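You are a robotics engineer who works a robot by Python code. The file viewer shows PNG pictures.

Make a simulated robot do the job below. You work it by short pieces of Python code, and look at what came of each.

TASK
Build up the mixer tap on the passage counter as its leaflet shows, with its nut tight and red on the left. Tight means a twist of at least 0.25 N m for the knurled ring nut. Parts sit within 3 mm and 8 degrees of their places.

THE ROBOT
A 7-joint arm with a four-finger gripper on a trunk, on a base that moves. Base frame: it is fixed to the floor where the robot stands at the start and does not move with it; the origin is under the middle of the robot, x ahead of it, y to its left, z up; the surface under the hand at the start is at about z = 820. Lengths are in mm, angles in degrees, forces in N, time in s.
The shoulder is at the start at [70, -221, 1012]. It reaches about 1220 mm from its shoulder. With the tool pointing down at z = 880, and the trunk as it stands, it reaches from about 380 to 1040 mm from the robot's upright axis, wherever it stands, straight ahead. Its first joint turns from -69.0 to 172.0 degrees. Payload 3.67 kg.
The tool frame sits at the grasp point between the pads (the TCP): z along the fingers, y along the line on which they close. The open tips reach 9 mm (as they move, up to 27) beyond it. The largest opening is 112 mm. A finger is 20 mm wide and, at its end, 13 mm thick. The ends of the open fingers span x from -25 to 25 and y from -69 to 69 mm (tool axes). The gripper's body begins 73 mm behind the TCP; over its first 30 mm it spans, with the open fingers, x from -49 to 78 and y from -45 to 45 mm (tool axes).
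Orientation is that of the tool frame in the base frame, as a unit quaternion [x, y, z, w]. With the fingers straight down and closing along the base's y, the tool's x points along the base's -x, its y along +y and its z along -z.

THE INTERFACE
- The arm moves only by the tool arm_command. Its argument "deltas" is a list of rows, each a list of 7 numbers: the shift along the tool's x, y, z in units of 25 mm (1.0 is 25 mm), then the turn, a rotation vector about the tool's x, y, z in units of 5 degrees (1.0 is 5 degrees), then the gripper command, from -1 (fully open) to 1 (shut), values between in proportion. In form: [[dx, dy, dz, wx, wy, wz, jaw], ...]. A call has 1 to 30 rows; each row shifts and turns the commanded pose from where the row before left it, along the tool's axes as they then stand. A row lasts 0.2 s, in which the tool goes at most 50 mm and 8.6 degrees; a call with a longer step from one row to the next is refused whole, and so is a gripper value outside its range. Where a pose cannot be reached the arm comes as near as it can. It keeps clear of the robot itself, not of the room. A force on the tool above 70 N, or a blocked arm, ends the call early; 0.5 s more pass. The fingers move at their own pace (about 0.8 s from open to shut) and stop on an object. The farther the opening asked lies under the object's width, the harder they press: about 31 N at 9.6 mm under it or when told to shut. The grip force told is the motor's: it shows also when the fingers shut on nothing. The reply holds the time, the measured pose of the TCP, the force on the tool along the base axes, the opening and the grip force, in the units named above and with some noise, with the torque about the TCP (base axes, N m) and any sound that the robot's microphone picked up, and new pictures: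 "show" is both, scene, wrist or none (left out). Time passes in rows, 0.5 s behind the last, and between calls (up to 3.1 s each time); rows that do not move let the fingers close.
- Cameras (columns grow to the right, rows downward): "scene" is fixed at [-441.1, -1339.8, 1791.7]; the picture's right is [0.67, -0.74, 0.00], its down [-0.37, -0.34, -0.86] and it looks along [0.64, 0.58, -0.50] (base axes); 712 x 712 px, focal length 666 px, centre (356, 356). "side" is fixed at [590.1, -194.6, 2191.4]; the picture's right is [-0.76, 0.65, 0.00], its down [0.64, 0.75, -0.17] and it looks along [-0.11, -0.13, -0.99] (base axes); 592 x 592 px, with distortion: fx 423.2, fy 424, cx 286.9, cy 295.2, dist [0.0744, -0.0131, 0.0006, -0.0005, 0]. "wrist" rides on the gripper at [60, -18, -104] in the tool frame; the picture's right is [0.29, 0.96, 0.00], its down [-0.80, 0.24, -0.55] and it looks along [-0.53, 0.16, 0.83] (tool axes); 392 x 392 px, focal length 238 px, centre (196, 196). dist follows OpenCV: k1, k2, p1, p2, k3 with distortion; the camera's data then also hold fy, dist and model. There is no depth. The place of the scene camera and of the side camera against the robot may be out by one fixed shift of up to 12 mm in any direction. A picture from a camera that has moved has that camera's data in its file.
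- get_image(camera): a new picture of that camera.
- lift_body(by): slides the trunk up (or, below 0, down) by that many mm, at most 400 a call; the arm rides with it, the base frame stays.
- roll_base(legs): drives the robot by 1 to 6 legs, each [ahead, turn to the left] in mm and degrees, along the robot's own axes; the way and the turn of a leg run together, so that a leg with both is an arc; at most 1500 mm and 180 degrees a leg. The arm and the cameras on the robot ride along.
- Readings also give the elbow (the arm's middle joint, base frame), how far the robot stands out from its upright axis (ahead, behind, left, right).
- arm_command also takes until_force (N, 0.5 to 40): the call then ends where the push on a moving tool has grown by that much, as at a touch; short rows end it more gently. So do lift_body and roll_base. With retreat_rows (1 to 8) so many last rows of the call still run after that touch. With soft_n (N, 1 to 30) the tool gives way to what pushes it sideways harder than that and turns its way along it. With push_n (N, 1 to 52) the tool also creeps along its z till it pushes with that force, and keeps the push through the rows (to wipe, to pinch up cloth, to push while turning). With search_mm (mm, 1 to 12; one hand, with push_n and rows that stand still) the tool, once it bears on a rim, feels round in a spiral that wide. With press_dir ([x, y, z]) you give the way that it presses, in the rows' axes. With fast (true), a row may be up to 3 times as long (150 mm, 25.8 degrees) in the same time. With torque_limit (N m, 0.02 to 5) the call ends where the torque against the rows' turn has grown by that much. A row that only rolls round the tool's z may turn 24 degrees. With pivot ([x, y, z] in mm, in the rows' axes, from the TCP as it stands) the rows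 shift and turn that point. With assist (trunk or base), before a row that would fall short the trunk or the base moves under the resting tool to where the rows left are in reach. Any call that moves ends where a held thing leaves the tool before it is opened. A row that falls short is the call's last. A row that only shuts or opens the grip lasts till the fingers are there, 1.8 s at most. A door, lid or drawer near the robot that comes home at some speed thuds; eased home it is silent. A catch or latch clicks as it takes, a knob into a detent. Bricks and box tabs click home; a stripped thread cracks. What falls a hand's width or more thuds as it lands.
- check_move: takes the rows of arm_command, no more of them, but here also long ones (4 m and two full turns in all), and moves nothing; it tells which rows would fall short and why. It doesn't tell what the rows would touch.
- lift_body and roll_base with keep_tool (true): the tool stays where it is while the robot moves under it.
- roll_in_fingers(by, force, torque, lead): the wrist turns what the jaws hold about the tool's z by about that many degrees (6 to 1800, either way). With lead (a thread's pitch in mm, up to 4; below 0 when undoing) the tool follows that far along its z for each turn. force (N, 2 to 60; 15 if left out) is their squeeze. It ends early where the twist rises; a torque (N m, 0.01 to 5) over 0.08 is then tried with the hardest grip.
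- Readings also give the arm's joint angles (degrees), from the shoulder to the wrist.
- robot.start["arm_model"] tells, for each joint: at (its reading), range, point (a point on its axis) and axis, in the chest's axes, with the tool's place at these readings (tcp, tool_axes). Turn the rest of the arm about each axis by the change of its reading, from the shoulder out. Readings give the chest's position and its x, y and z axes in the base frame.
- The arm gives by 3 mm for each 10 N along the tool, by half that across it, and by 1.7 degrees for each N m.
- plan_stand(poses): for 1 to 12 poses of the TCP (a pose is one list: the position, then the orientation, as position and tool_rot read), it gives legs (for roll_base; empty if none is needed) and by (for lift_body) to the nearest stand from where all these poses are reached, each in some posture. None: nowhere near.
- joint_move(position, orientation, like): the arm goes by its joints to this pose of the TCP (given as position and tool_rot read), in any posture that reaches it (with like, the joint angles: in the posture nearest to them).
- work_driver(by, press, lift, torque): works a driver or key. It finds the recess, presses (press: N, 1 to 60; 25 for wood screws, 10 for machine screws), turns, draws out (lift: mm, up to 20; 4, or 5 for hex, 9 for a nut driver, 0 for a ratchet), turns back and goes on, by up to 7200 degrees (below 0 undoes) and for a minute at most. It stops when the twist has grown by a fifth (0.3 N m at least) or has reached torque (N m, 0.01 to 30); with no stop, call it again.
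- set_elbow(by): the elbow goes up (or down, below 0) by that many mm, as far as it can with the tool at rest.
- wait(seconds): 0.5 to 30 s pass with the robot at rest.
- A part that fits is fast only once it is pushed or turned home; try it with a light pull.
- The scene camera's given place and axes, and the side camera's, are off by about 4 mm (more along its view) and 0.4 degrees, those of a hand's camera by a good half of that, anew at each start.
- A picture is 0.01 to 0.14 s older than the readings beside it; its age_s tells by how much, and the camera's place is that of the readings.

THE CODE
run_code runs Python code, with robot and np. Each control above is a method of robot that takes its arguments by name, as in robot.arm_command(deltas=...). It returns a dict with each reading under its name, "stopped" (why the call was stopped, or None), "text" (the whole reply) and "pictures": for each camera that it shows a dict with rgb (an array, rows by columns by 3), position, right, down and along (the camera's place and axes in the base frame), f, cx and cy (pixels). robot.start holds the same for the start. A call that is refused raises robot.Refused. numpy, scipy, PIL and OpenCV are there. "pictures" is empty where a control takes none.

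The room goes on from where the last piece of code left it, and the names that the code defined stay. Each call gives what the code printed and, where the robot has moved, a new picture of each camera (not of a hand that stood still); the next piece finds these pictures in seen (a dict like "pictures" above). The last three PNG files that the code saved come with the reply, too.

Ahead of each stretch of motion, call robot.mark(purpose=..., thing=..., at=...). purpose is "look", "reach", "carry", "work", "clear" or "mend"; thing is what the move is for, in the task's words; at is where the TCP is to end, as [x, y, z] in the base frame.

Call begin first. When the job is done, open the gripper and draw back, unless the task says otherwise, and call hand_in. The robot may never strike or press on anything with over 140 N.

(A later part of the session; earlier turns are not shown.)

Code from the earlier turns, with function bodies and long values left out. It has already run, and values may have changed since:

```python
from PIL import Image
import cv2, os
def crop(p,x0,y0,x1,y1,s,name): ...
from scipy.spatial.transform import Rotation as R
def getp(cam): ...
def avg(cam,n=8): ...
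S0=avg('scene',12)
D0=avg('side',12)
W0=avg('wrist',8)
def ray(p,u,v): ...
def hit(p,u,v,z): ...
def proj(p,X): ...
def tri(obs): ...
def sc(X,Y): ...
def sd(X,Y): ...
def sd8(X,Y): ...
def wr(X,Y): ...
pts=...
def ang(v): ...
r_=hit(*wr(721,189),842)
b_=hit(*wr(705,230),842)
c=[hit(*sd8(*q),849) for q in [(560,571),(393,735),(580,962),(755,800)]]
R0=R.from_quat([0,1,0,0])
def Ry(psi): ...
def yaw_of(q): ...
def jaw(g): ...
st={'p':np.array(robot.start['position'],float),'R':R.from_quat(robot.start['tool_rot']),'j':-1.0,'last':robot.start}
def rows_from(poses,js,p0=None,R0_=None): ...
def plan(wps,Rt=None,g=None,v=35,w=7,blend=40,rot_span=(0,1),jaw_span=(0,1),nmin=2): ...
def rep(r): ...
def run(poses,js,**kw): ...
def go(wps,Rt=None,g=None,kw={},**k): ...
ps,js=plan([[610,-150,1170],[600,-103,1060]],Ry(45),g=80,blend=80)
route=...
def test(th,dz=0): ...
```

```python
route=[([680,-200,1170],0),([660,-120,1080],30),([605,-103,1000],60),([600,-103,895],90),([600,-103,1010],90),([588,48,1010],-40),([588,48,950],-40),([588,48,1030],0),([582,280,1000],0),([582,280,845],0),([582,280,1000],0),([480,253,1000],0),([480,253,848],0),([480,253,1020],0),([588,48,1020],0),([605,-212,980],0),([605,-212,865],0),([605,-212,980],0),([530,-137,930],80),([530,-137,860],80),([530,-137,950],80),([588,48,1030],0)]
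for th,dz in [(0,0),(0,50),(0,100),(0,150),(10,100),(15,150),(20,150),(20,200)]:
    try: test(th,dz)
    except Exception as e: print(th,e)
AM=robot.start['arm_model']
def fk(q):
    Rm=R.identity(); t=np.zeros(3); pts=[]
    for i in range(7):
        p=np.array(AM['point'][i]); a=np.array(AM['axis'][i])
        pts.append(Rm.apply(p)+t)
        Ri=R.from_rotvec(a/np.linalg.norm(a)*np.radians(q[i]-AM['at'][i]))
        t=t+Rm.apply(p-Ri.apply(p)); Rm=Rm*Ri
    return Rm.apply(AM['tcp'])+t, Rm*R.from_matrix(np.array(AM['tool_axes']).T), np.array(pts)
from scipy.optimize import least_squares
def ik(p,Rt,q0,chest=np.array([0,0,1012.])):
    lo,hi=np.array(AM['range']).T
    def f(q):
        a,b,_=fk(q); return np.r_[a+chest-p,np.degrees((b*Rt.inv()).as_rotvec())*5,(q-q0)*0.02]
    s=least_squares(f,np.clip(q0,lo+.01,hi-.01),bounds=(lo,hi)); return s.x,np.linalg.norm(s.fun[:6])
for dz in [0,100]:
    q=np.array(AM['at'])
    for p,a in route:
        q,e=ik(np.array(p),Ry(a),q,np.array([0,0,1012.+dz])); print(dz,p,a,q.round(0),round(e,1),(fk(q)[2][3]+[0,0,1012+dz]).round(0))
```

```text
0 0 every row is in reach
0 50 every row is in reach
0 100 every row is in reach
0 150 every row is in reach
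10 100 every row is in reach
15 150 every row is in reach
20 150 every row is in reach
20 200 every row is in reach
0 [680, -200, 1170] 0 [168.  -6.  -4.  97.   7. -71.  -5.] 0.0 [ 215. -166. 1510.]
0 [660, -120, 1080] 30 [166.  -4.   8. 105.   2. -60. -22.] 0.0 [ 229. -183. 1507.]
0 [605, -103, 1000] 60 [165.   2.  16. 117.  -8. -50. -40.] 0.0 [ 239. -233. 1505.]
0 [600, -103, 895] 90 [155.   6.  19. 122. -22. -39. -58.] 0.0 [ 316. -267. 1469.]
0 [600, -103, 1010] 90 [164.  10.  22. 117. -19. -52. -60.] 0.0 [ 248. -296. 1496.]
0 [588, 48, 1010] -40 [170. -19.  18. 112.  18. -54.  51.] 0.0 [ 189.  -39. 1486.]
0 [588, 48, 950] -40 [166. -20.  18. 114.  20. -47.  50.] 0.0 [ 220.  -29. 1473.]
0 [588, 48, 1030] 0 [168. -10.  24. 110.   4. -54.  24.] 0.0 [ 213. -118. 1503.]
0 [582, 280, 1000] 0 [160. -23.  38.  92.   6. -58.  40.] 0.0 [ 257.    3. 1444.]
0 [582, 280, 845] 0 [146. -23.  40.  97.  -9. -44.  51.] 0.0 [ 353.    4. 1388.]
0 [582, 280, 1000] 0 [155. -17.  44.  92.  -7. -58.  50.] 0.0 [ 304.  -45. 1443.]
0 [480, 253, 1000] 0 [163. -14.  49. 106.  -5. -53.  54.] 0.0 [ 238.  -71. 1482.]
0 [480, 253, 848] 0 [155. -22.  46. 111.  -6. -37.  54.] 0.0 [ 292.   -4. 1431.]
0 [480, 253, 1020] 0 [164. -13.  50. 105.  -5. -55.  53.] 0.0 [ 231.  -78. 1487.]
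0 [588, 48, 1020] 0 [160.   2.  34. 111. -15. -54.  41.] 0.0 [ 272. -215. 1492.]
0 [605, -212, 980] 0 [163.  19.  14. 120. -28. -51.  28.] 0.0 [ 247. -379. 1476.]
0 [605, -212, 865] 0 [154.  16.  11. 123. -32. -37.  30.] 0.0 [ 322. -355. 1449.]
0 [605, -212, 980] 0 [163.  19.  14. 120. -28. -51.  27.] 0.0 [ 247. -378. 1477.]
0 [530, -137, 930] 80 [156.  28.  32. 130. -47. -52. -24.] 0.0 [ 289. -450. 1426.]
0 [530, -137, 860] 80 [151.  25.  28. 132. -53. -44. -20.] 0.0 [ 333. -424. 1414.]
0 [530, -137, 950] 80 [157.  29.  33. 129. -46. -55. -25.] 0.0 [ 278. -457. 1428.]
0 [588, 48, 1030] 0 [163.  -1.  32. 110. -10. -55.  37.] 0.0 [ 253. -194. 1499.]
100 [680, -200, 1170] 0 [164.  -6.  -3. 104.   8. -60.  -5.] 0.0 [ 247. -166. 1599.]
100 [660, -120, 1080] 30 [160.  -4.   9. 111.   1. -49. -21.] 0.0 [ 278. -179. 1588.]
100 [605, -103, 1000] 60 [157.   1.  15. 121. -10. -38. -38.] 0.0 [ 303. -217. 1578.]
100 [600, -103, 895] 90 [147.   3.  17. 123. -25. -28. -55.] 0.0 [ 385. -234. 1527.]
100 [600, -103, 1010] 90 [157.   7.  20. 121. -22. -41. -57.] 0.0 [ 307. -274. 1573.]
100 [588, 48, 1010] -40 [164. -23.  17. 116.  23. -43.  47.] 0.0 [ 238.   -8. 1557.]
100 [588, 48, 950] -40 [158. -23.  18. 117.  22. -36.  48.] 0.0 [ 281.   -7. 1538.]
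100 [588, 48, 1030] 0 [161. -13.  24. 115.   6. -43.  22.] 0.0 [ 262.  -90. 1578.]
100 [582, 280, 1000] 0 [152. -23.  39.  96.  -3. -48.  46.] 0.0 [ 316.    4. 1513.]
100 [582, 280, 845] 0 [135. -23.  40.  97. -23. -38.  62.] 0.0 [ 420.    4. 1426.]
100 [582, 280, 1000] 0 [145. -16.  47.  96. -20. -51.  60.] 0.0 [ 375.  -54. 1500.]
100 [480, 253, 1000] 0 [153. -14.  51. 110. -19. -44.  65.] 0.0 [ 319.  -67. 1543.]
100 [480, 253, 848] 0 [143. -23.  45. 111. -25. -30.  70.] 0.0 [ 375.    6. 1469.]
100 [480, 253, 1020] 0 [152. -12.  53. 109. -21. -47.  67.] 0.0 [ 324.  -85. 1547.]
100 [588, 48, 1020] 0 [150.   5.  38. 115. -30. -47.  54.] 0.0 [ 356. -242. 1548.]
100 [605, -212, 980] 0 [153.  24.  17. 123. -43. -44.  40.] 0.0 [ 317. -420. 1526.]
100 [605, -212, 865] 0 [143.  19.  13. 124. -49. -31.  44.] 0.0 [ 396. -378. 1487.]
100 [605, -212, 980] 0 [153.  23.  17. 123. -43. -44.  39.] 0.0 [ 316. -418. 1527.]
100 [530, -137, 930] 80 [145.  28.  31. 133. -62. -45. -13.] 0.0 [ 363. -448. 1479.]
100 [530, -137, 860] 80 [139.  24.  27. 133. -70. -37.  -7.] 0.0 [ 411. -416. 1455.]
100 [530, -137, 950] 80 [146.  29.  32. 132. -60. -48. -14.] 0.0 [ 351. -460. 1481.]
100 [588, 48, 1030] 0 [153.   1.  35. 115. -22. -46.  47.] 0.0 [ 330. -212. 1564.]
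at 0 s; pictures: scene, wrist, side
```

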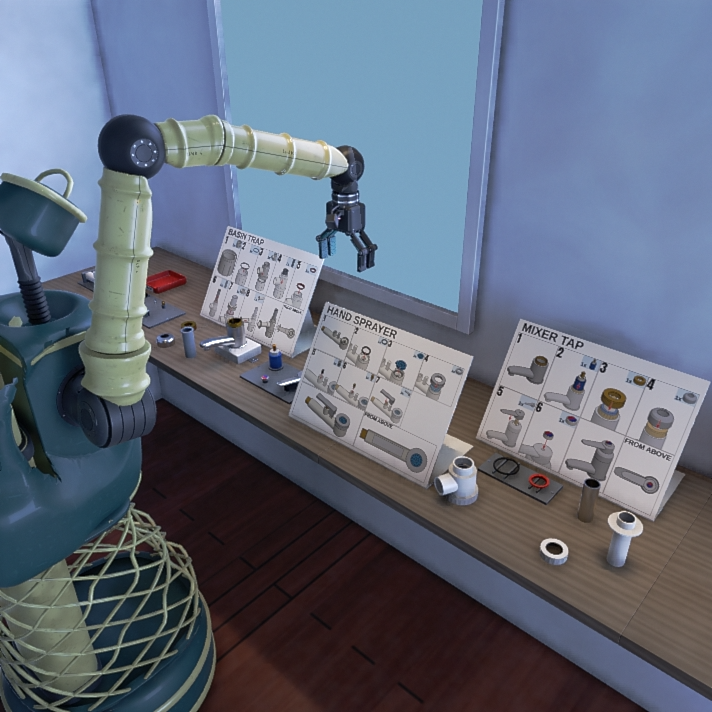

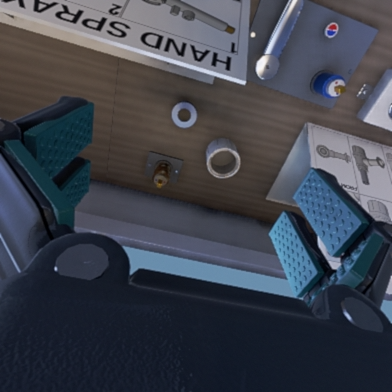

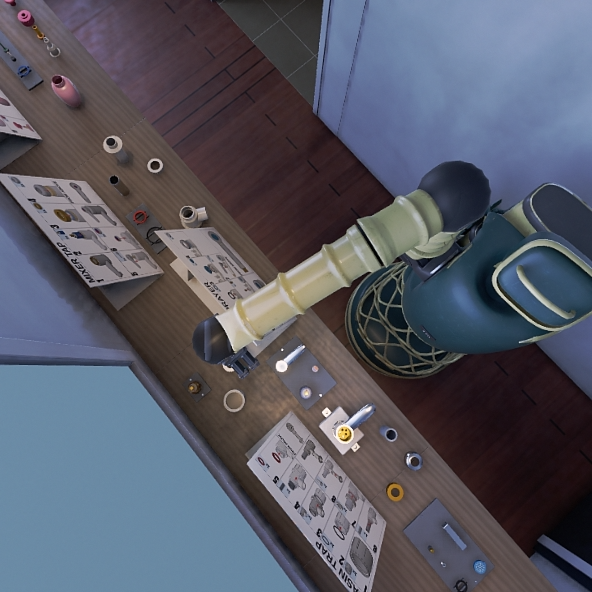

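```python
ps,js=plan([[680,-200,1170],[650,-118,1065]],Ry(38),g=70,blend=70)
c=robot.check_move(deltas=rows_from(ps,js))['text']; print(c)
V={'w0':W0}; W0['tcp']=np.array(robot.start['position']); W0['q']=robot.start['tool_rot']; W0['gap']=111.8
def snap(name,n=6):
    p=avg('wrist',n); r=st['last']; p['tcp']=np.array(r['position']); p['q']=r['tool_rot']; p['gap']=r['finger_gap']; V[name]=p; return p
if c.startswith('every'):
    robot.mark(purpose='reach',thing='cartridge',at=[600,-103,897])
    r=run(ps,js)
    p=snap('w1'); crop(p,0,0,392,392,3,'a.png')
    print([getp('wrist')['position'] for i in range(3)])
```

```text
every row is in reach
t 2.2 pos [649.4, -118.7, 1064.6] yaw 38.2 lean [-0.18 -0.18] F [0.5, -1.5, 0.0] T [-0.04, -0.01, 0.01] gap 71.4 gf 0.1 stop: None
    joint angles: [166.0, -2.0, 10.4, 107.6, -0.9, -58.6, -27.0]
    elbow: [228.6, -198.8, 1506.2]
    joints allow a turn about the tool's z of: [50.0, -190.0]
[array([ 612.8, -168.3, 1167.2]), array([ 612.8, -168.3, 1167.2]), array([ 612.8, -168.3, 1167.2])]
at 2 s; pictures: scene, wrist, side, a.png
```

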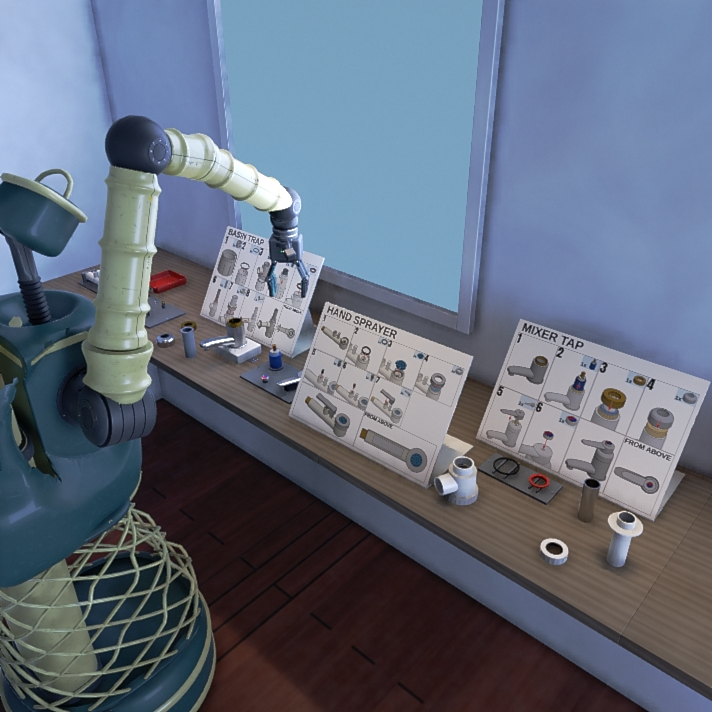

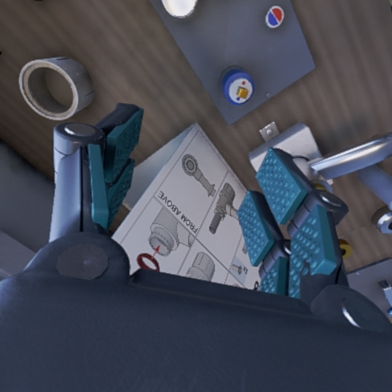

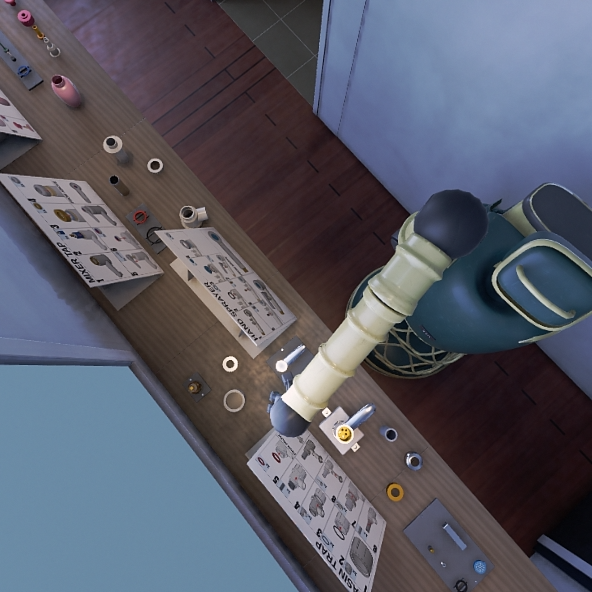

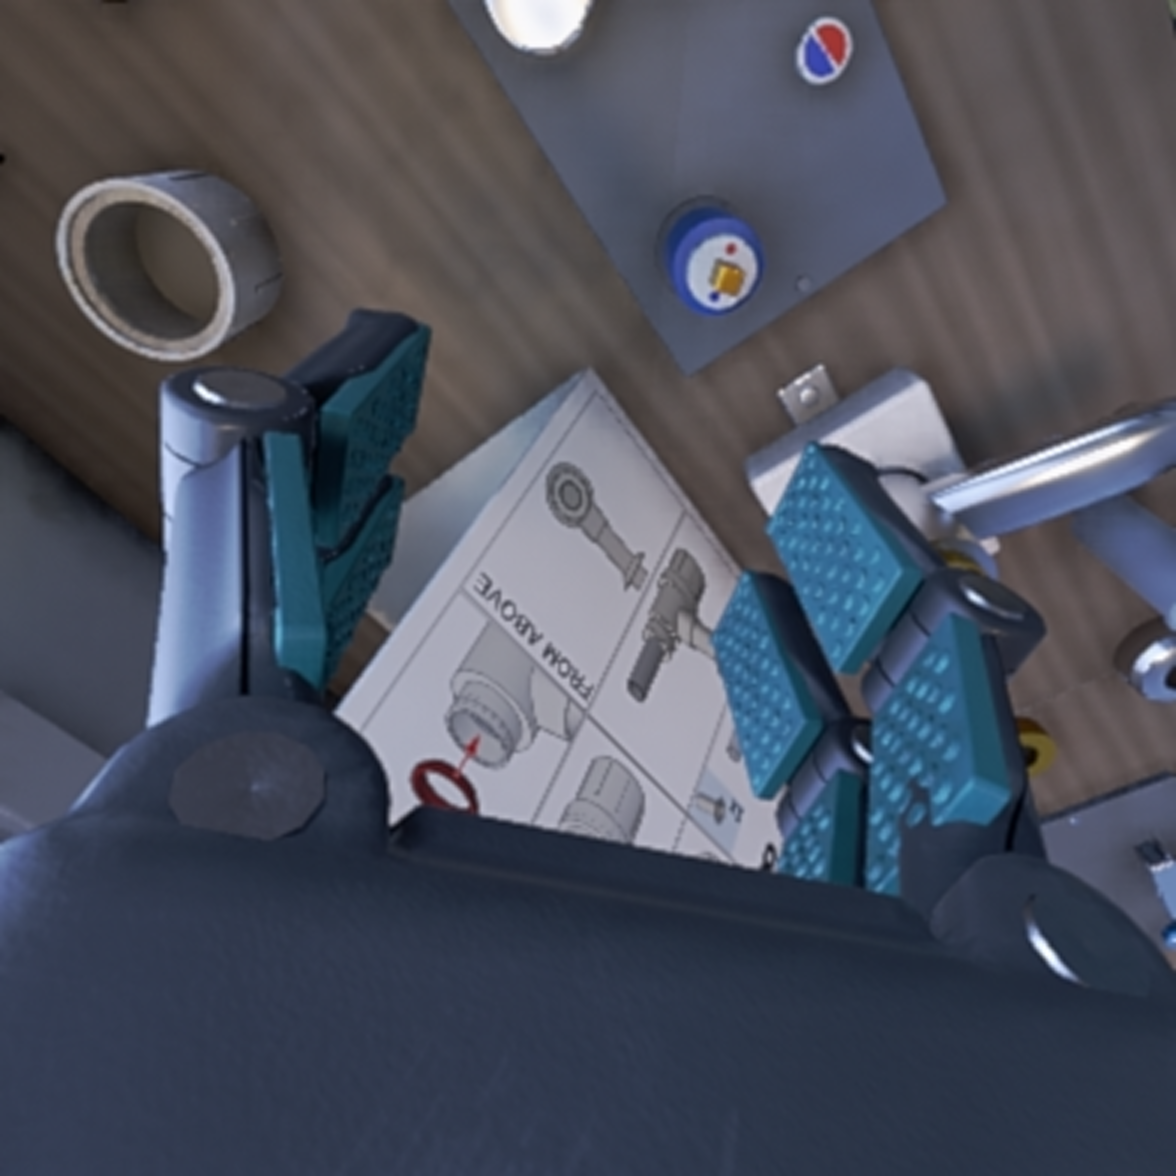

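```python
for a in [40,60,90,130,170,-100,-140]:
    print(a,robot.check_move(deltas=[[0,0,0,0,0,a/5/10,st['j']]]*10)['text'])
def cropg(p,x0,y0,x1,y1,s,name,marks=(),gamma=1.0,grid=10):
    im=p['rgbf'] if 'rgbf' in p else p['rgb'].astype(np.float32)
    c=cv2.resize(im[y0:y1,x0:x1],None,fx=s,fy=s,interpolation=cv2.INTER_CUBIC)
    c=(255*(np.clip(c,0,255)/255)**gamma).astype(np.uint8).copy()
    for x in range(-(-x0//grid)*grid,x1,grid):
        X=int((x-x0)*s); cv2.line(c,(X,0),(X,8),(255,255,0),1); cv2.putText(c,str(x),(X+2,20),0,0.4,(255,255,0),1)
    for y in range(-(-y0//grid)*grid,y1,grid):
        Y=int((y-y0)*s); cv2.line(c,(0,Y),(8,Y),(255,255,0),1); cv2.putText(c,str(y),(10,Y+4),0,0.4,(255,255,0),1)
    cols=[(0,255,0),(255,0,255),(255,128,0),(0,255,255),(255,0,0),(255,255,0)]
    for i,m in enumerate(marks):
        for u,v in np.atleast_2d(m):
            cv2.circle(c,(int(round((u-x0)*s-.5)),int(round((v-y0)*s-.5))),1 if len(np.atleast_2d(m))>8 else 3,cols[i%6],-1)
    if name: Image.fromarray(c).save(name)
    return c
cropg(V['w1'],210,55,280,130,14,'a.png')
cropg(V['w1'],225,135,325,280,8,'b.png')
cropg(V['w0'],260,160,375,305,8,'c.png')
for k,p in V.items():
    Rt=R.from_quat(p['q']); print(k,Rt.inv().apply(p['position']-p['tcp']),Rt.inv().apply([p['right'],p['down'],p['along']]).round(4))
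```

```text
40 every row is in reach
60 every row is in reach
90 every row is in reach
130 every row is in reach
170 every row is in reach
-100 every row is in reach
-140 every row is in reach
w0 [  61.1         -16.89096601 -104.53399097] [[ 0.2869  0.9579  0.0042]
 [-0.7976  0.2413 -0.5529]
 [-0.5306  0.1553  0.8332]]
w1 [  59.88247698  -16.43085286 -102.32593036] [[ 0.2853  0.9584 -0.0016]
 [-0.7984  0.2367 -0.5537]
 [-0.5303  0.1592  0.8328]]
at 2 s; pictures: scene, wrist, side, a.png, b.png, c.png
```

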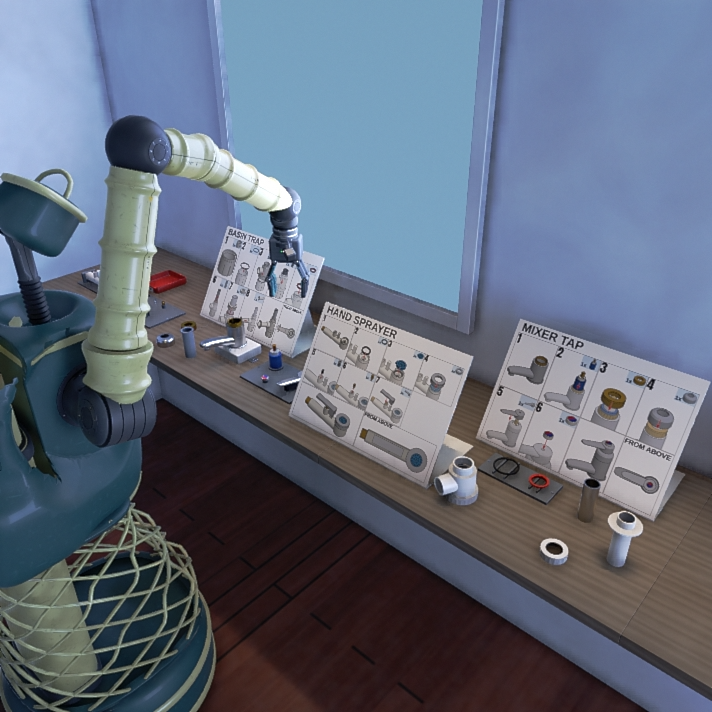

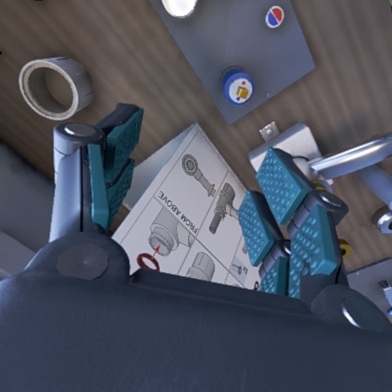

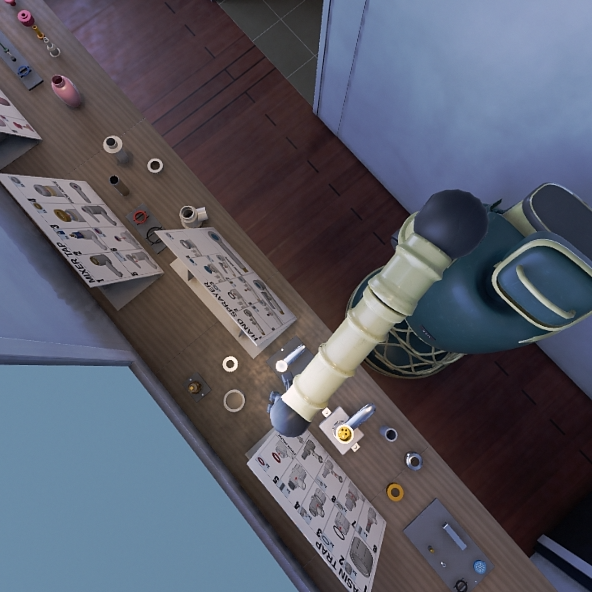

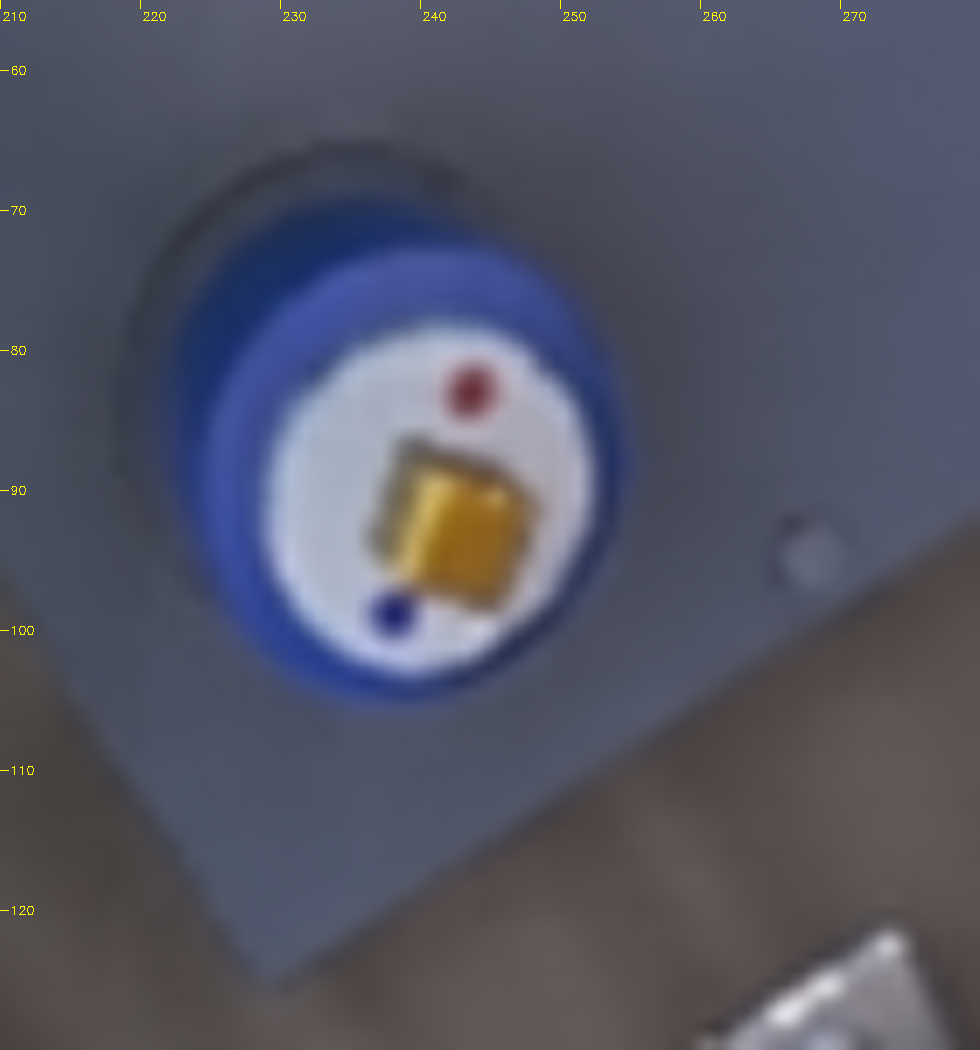

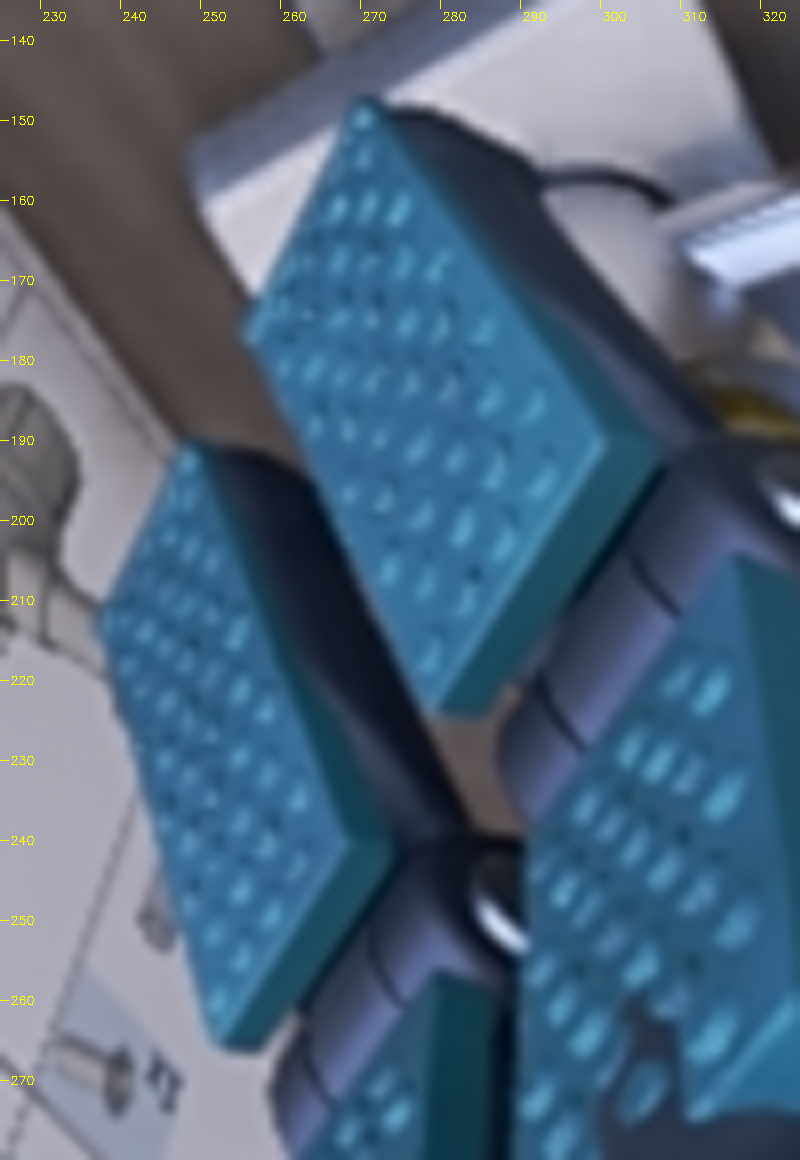

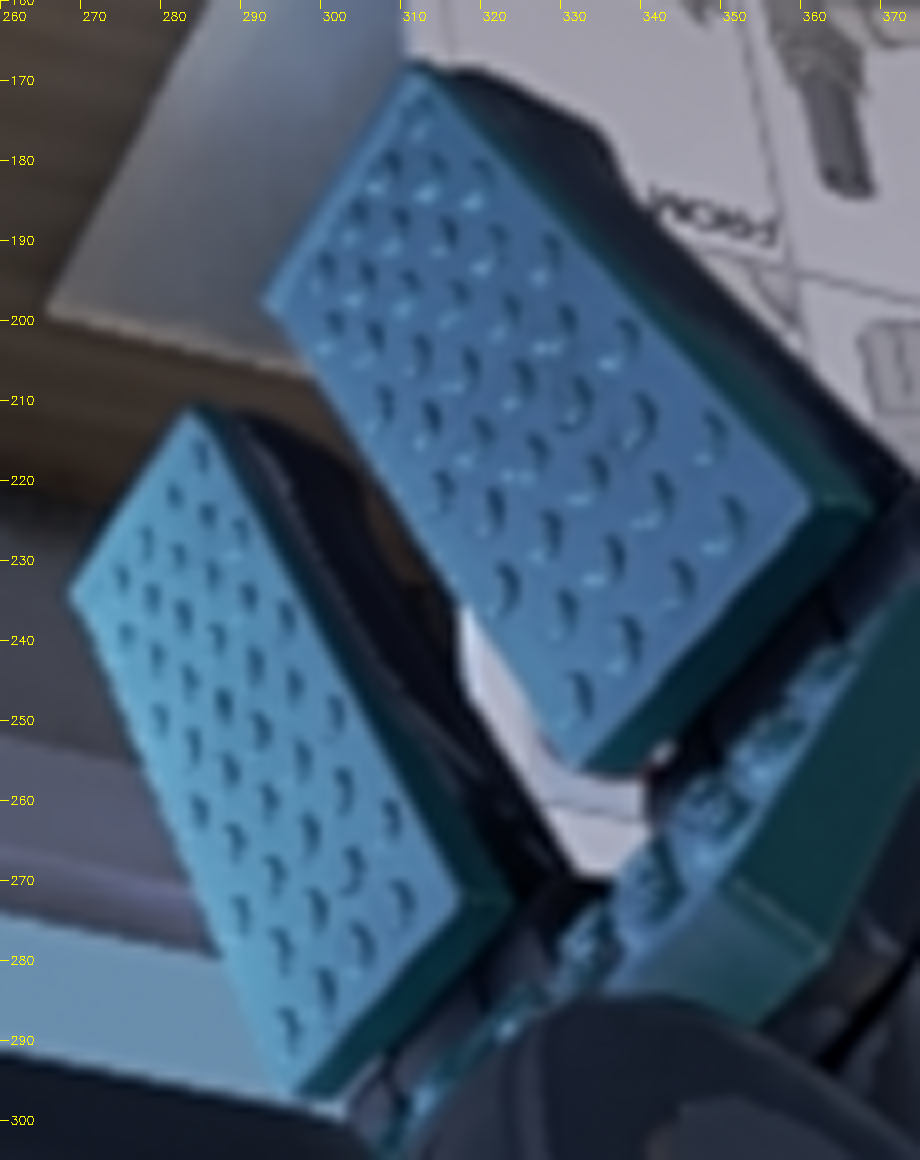

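```python
CAM={'c':np.array([60.3,-17.3,-103.7]),'R':R.from_matrix(np.array([[0.2861,0.9582,0.0013],[-0.798,0.239,-0.5533],[-0.5305,0.1573,0.833]]).T),'f':238.4}
def toolcam(CAM_=None):
    C=CAM if CAM_ is None else CAM_
    M=C['R'].as_matrix()
    return {'position':C['c'],'right':M[:,0],'down':M[:,1],'along':M[:,2],'f':C['f'],'cx':196.,'cy':196.}
def wc(p,CAM_=None):
    t=toolcam(CAM_); Rt=R.from_quat(p['q']); o=dict(p)
    o.update(position=p['tcp']+Rt.apply(t['position']),right=Rt.apply(t['right']),down=Rt.apply(t['down']),along=Rt.apply(t['along']),f=t['f'])
    return o
def hity(u,v,y):
    o,d=ray(toolcam(),u,v); return o+d*(y-o[1])/d[1]
pad1=[(225+x/8,135+y/8) for x,y in [(362,97),(243,335),(606,437),(432,712),(188,440),(97,630),(347,842),(220,1048)]]
pad0=[(260+x/8,160+y/8) for x,y in [(410,62),(260,300),(812,497),(572,768),(192,406),(68,594),(463,895),(292,1093)]]
for u,v in pad1: print(hity(u,v,35.7).round(1))
for u,v in pad0: print(hity(u,v,55.9).round(1))
a,b=wc(V['w0']),wc(V['w1'])
print('red',tri([(a,230+745/7,579/7),(b,210+471/14,55+391/14)]))
print('blue',tri([(a,230+751/7,655/7),(b,210+394/14,55+613/14)]))
print('stem',tri([(a,230+787/7,628/7),(b,210+470/14,55+545/14)]))
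print('plug',tri([(a,230+713/7,210/7),(b,825/3,50/3)]))
print('mat',tri([(a,230+1040/7,210/7),(b,947/3,203/3)]),tri([(a,230+713/7,765/7),(b,210+272/14,55+995/14)]))
r_=hit(b,210+471/14,55+391/14,882); b_=hit(b,210+394/14,55+613/14,882); print(r_,b_,(r_+b_)/2,ang(r_-b_))
```

```text
[24.1 35.7 19.7]
[ 4.7 35.7 19.8]
[ 24.8  35.7 -25.1]
[  6.7  35.7 -25.2]
[-5.2 35.7 20.2]
[-23.9  35.7  19.6]
[ -3.4  35.7 -25.1]
[-21.   35.7 -25.5]
[23.5 55.9  7.4]
[ 4.1 55.9  7.4]
[ 24.1  55.9 -37. ]
[  5.7  55.9 -37. ]
[-5.7 55.9  7.6]
[-25.6  55.9   8.2]
[ -4.3  55.9 -37.1]
[-22.3  55.9 -37.4]
red (array([ 594.3, -106.8,  883. ]), [0.7, 0.7])
blue (array([607.6, -96. , 883.2]), [0.9, 0.9])
stem (array([ 600.5, -101. ,  898.9]), [0.6, 0.6])
plug (array([ 531.4, -136.6,  844. ]), [0.4, 0.4])
mat (array([507.9, -58.3, 829.5]), [0.4, 0.4]) (array([635.3, -56.3, 826.7]), [1.2, 1.2])
[ 593.56992919 -106.45051116  882.        ] [606.65551446 -95.59688174 882.        ] [ 600.11272182 -101.02369645  882.        ] -140.32653346891132
at 2 s; pictures: none, as the robot has not moved
```

```python
def chk_run(ps,js,**kw):
    c=robot.check_move(deltas=rows_from(ps,js))['text']
    if not c.startswith('every'): print('NOT RUN',c); return None
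    return run(ps,js,**kw)
r=chk_run(*plan([[603,-102,1000],[600.3,-101.2,950]],Ry(75),g=46,v=28,blend=35))
p=snap('w2'); cropg(p,110,60,290,260,5,'a.png')
S=avg('scene',6); cropg(S,245,300,305,380,12,'b.png')
```

```text
t 4.1 pos [599.7, -100.7, 948.8] yaw 74.8 lean [-0.02 -0.16] F [-0.4, -0.3, -0.9] T [0.01, -0.02, 0.0] gap 47.4 gf 0.1 stop: None
    joint angles: [161.0, 3.8, 17.6, 119.9, -13.5, -43.8, -49.5]
    elbow: [272.7, -243.9, 1494.4]
    joints allow a turn about the tool's z of: [80.0, -160.0]
at 4 s; pictures: scene, wrist, side, a.png, b.png
```

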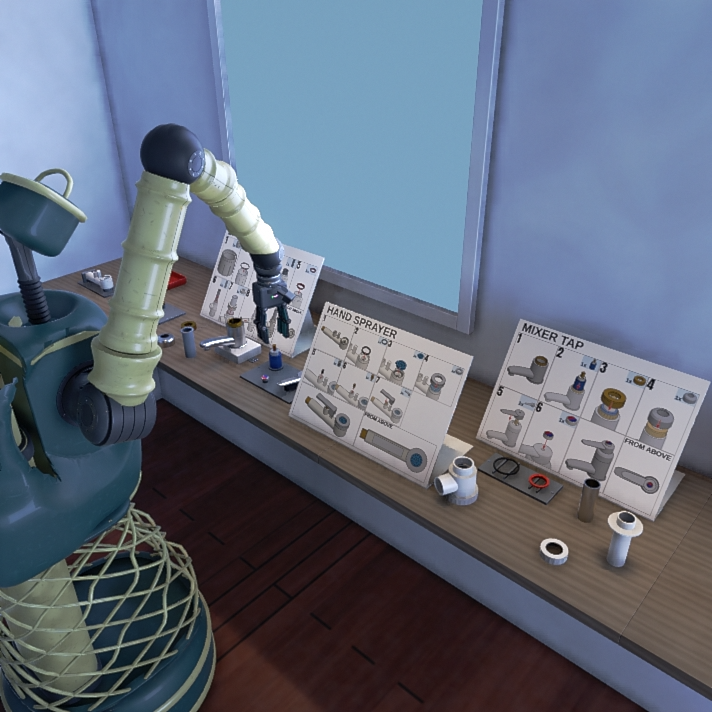

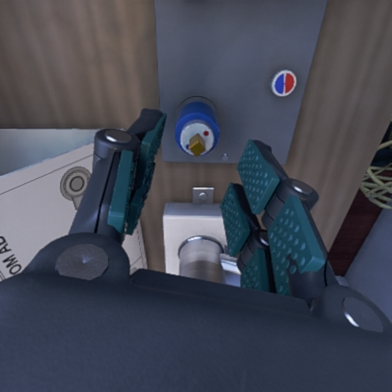

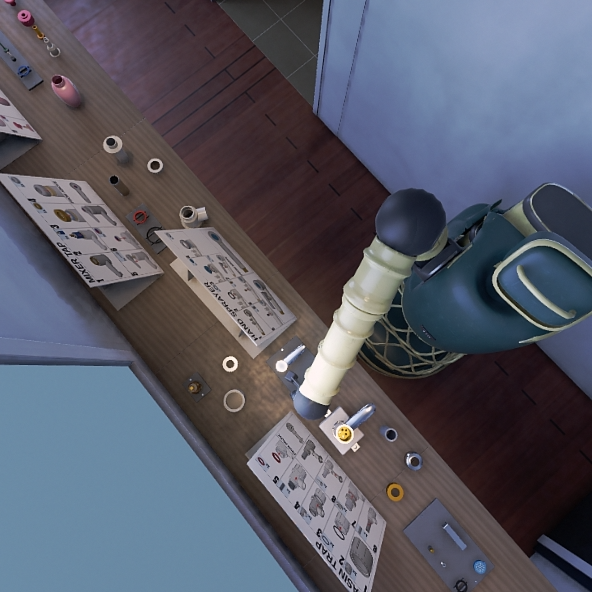

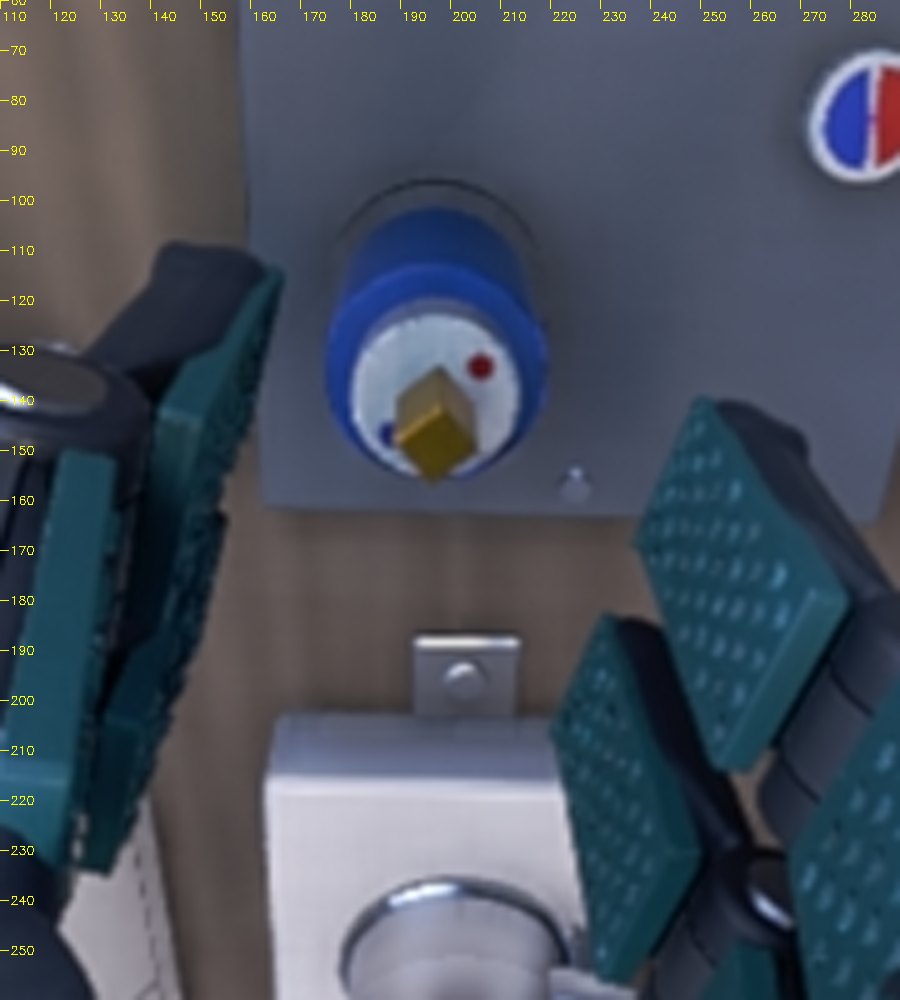

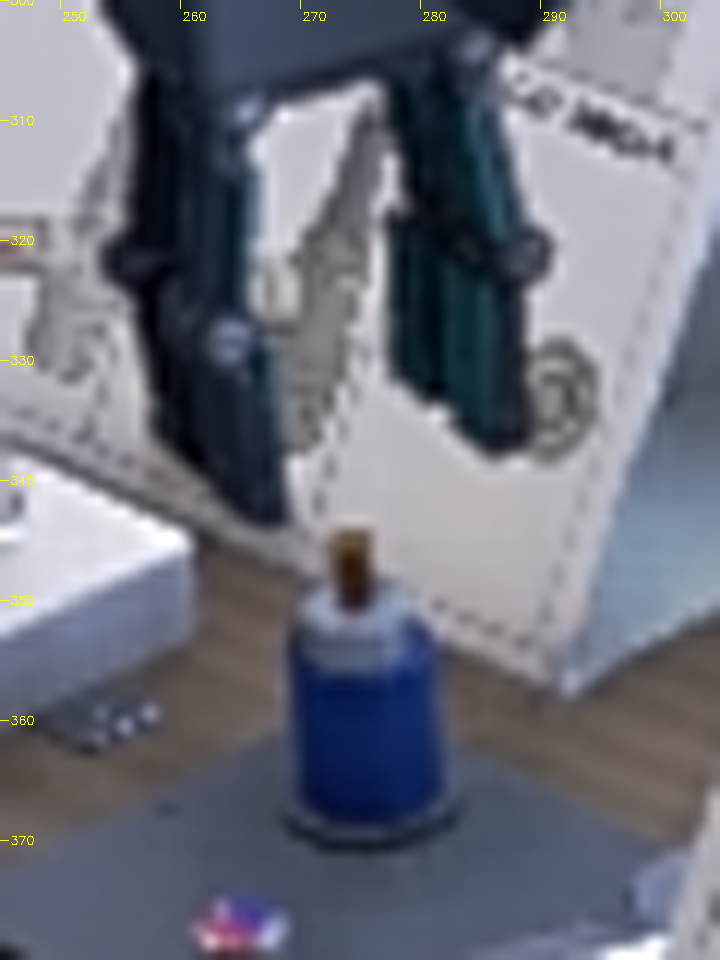

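```python
from scipy.ndimage import map_coordinates, gaussian_filter1d
def circ(x,y,z,r,a0=0,a1=360,n=48):
    a=np.radians(np.linspace(a0,a1,n)); return np.c_[x+r*np.cos(a),y+r*np.sin(a),np.full(n,z)]
def edges(p,uv,rng=2.0,wts=None,sign=0,thr=3):
    im=p['rgbf']; t=np.gradient(uv,axis=0); nr=np.c_[t[:,1],-t[:,0]]; nr/=np.linalg.norm(nr,axis=1)[:,None]
    if np.mean(np.sum(nr*(uv-uv.mean(0)),1))<0: nr=-nr
    s=np.arange(-rng-1,rng+1.01,0.1); out=[]
    for q,n_ in zip(uv,nr):
        xy=q+s[:,None]*n_
        if xy.min()<1 or xy.max()>im.shape[0]-1: continue
        pr=np.stack([map_coordinates(im[...,c],[xy[:,1]-.5,xy[:,0]-.5],order=1) for c in range(3)],1)
        g=gaussian_filter1d(pr,5,axis=0,order=1,mode='nearest')*10
        m=np.linalg.norm(g,axis=1) if wts is None else (g@np.array(wts)*sign if sign else np.abs(g@np.array(wts)))
        m=m[10:-10]; i=np.argmax(m)
        if 0<i<len(m)-1 and m[i]>thr: out.append(xy[i+10])
    return np.array(out)
def hits(p,uv,z):
    uv=np.atleast_2d(uv)
    d=np.outer((uv[:,0]-p['cx'])/p['f'],p['right'])+np.outer((uv[:,1]-p['cy'])/p['f'],p['down'])+p['along']
    return p['position']+d*((z-p['position'][2])/d[:,2])[:,None]
def cres(p,uv,x,y,z,r):
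    X=hits(p,uv,z); return (np.hypot(X[:,0]-x,X[:,1]-y)-r)*p['f']/((X-p['position'])@p['along'])
def fitc(p,uv,z,x0):
    s=least_squares(lambda a:cres(p,uv,a[0],a[1],z,a[2]),x0,loss='soft_l1',f_scale=0.3); return s.x,np.std(s.fun)
def findc(p,x,y,z,r,a0=0,a1=360,rng=2.5,it=3,fixr=False,**k):
    c=np.array([x,y,r],float)
    for i in range(it):
        e=edges(p,proj(p,circ(c[0],c[1],z,c[2],a0,a1)),rng if i==0 else min(rng,1.5),**k)
        if fixr:
            s=least_squares(lambda a:cres(p,e,a[0],a[1],z,r),c[:2],loss='soft_l1',f_scale=0.3); c=np.r_[s.x,r]; sd_=np.std(s.fun)
        else: c,sd_=fitc(p,e,z,c)
    return e,c.round(2),round(sd_,2)
a,b,c_=wc(V['w0']),wc(V['w1']),wc(V['w2'])
print('red',tri([(a,230+745/7,579/7),(b,210+471/14,55+391/14),(c_,110+481/5,60+367/5)]))
print('stem',tri([(a,230+787/7,628/7),(b,210+470/14,55+545/14),(c_,110+436/5,60+445/5)]))
E={}; ims=[]
for k,box in [('w0',(300,58,360,118)),('w1',(208,55,268,115)),('w2',(167,96,227,156))]:
    p=wc(V[k])
    e1,c1,s1=findc(p,600.5,-101,882,12.7,wts=[1,0,0],sign=-1); print(k,'neck',c1,s1)
    E[k,'neck']=e1
    ims.append(cropg(p,*box,10,None,[e1,proj(p,circ(*c1[:2],874,17.5)),proj(p,circ(*c1[:2],874,c1[2])),proj(p,circ(*c1[:2],830,17.5))]))
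Image.fromarray(np.hstack(ims)).save('a.png')
cropg(V['w2'],165,90,230,165,14,'b.png',gamma=0.7)
```

```text
red (array([ 593.5, -106.4,  882.9]), [1.5, 0.2, 1.7])
stem (array([ 599.8, -100.6,  898.6]), [1.4, 0.2, 1.5])
w0 neck [ 601.75 -101.45   12.56] 0.21
w1 neck [ 600.35 -101.25   12.65] 0.16
w2 neck [ 598.49 -100.45   12.44] 0.18
at 4 s; pictures: a.png, b.png
```

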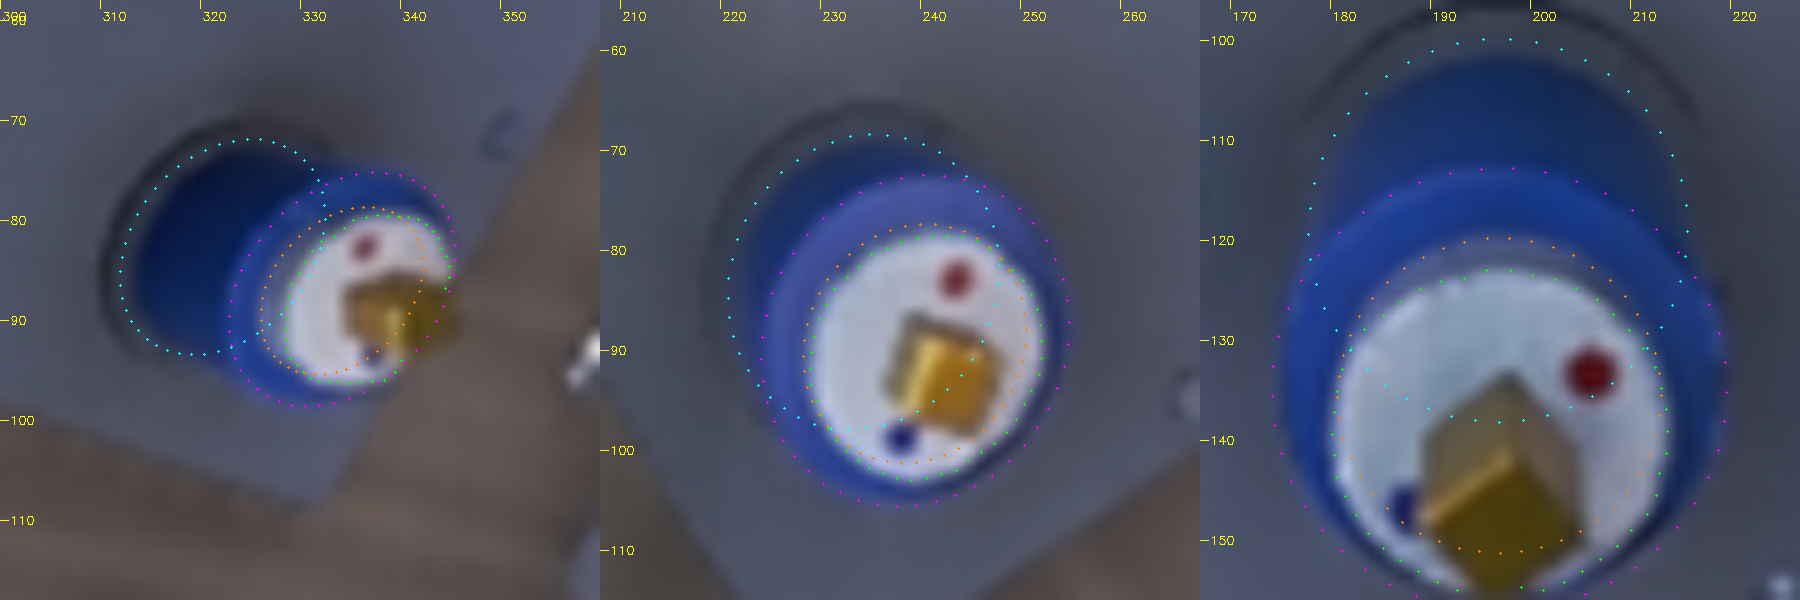

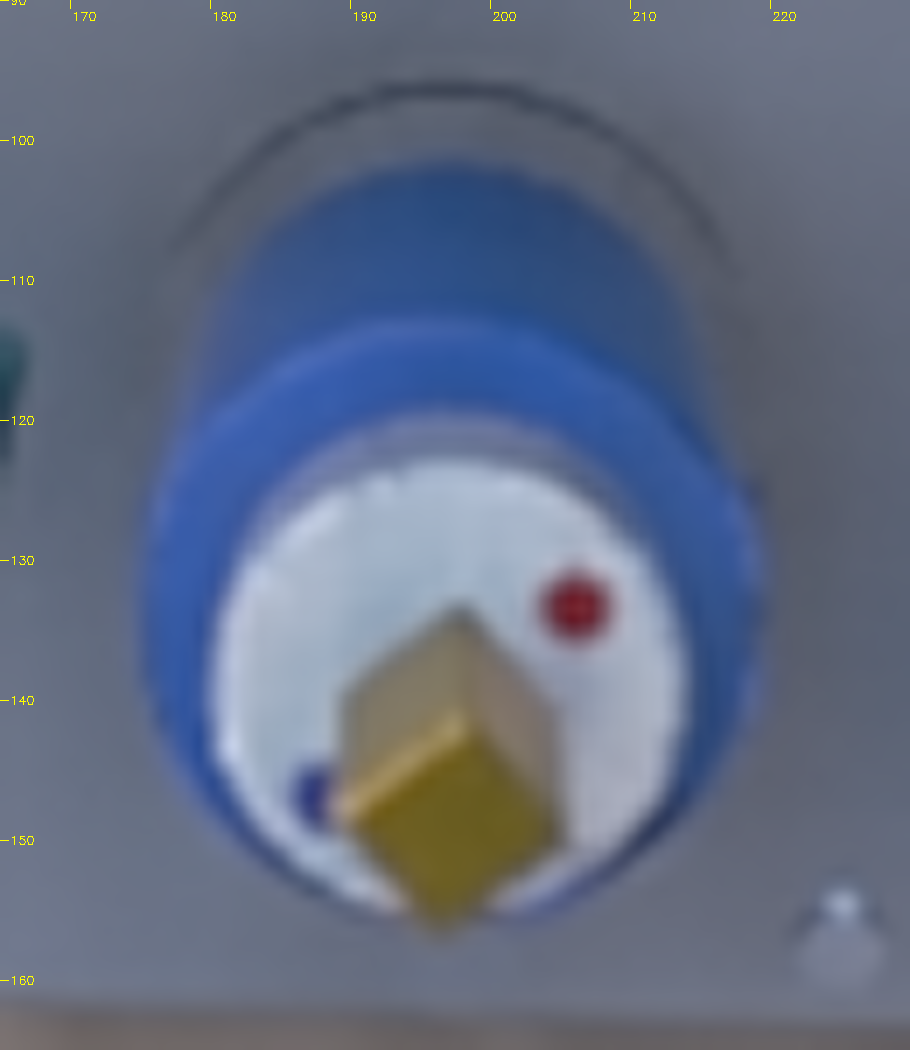

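```python
F0={'m1':[507,-58,826],'m2':[635,-56,826],'tabA':[575,-27,823],'tabB':[599,-27,823],'bl1':[543,-5,849],'bl2':[632,-4,849],'leaf':[670,-88,822],'plug':[530.5,-136.5,843]}
def tiles(keys,Fs,name,h=10,s=10,gamma=0.8):
    rows=[];org={}
    for k in keys:
        p=wc(V[k]); row=[]
        pad=np.pad(p['rgbf'],((60,60),(60,60),(0,0)))
        for f,X in Fs.items():
            u,v=proj(p,X)[0]; x0,y0=int(u)-h,int(v)-h; org[k,f]=(x0,y0)
            if -30<u<420 and -30<v<420:
                c=cv2.resize(pad[y0+60:y0+60+2*h,x0+60:x0+60+2*h],None,fx=s,fy=s,interpolation=cv2.INTER_CUBIC)
                c=np.clip((c-c.min())/(np.ptp(c)+1e-6),0,1)**gamma*255
            else: c=np.zeros((2*h*s,2*h*s,3))
            c=c.astype(np.uint8).copy(); c[0]=255; c[:,0]=255; cv2.putText(c,k+' '+f,(3,12),0,0.4,(255,255,0),1); row.append(c)
        rows.append(np.hstack(row))
    Image.fromarray(np.vstack(rows)).save(name); return org,keys,list(Fs),h,s
T1=tiles(['w0','w1','w2'],F0,'a.png')
cropg(V['w2'],135,100,290,265,7,'b.png',gamma=0.7)
```

```text
at 4 s; pictures: a.png, b.png
```

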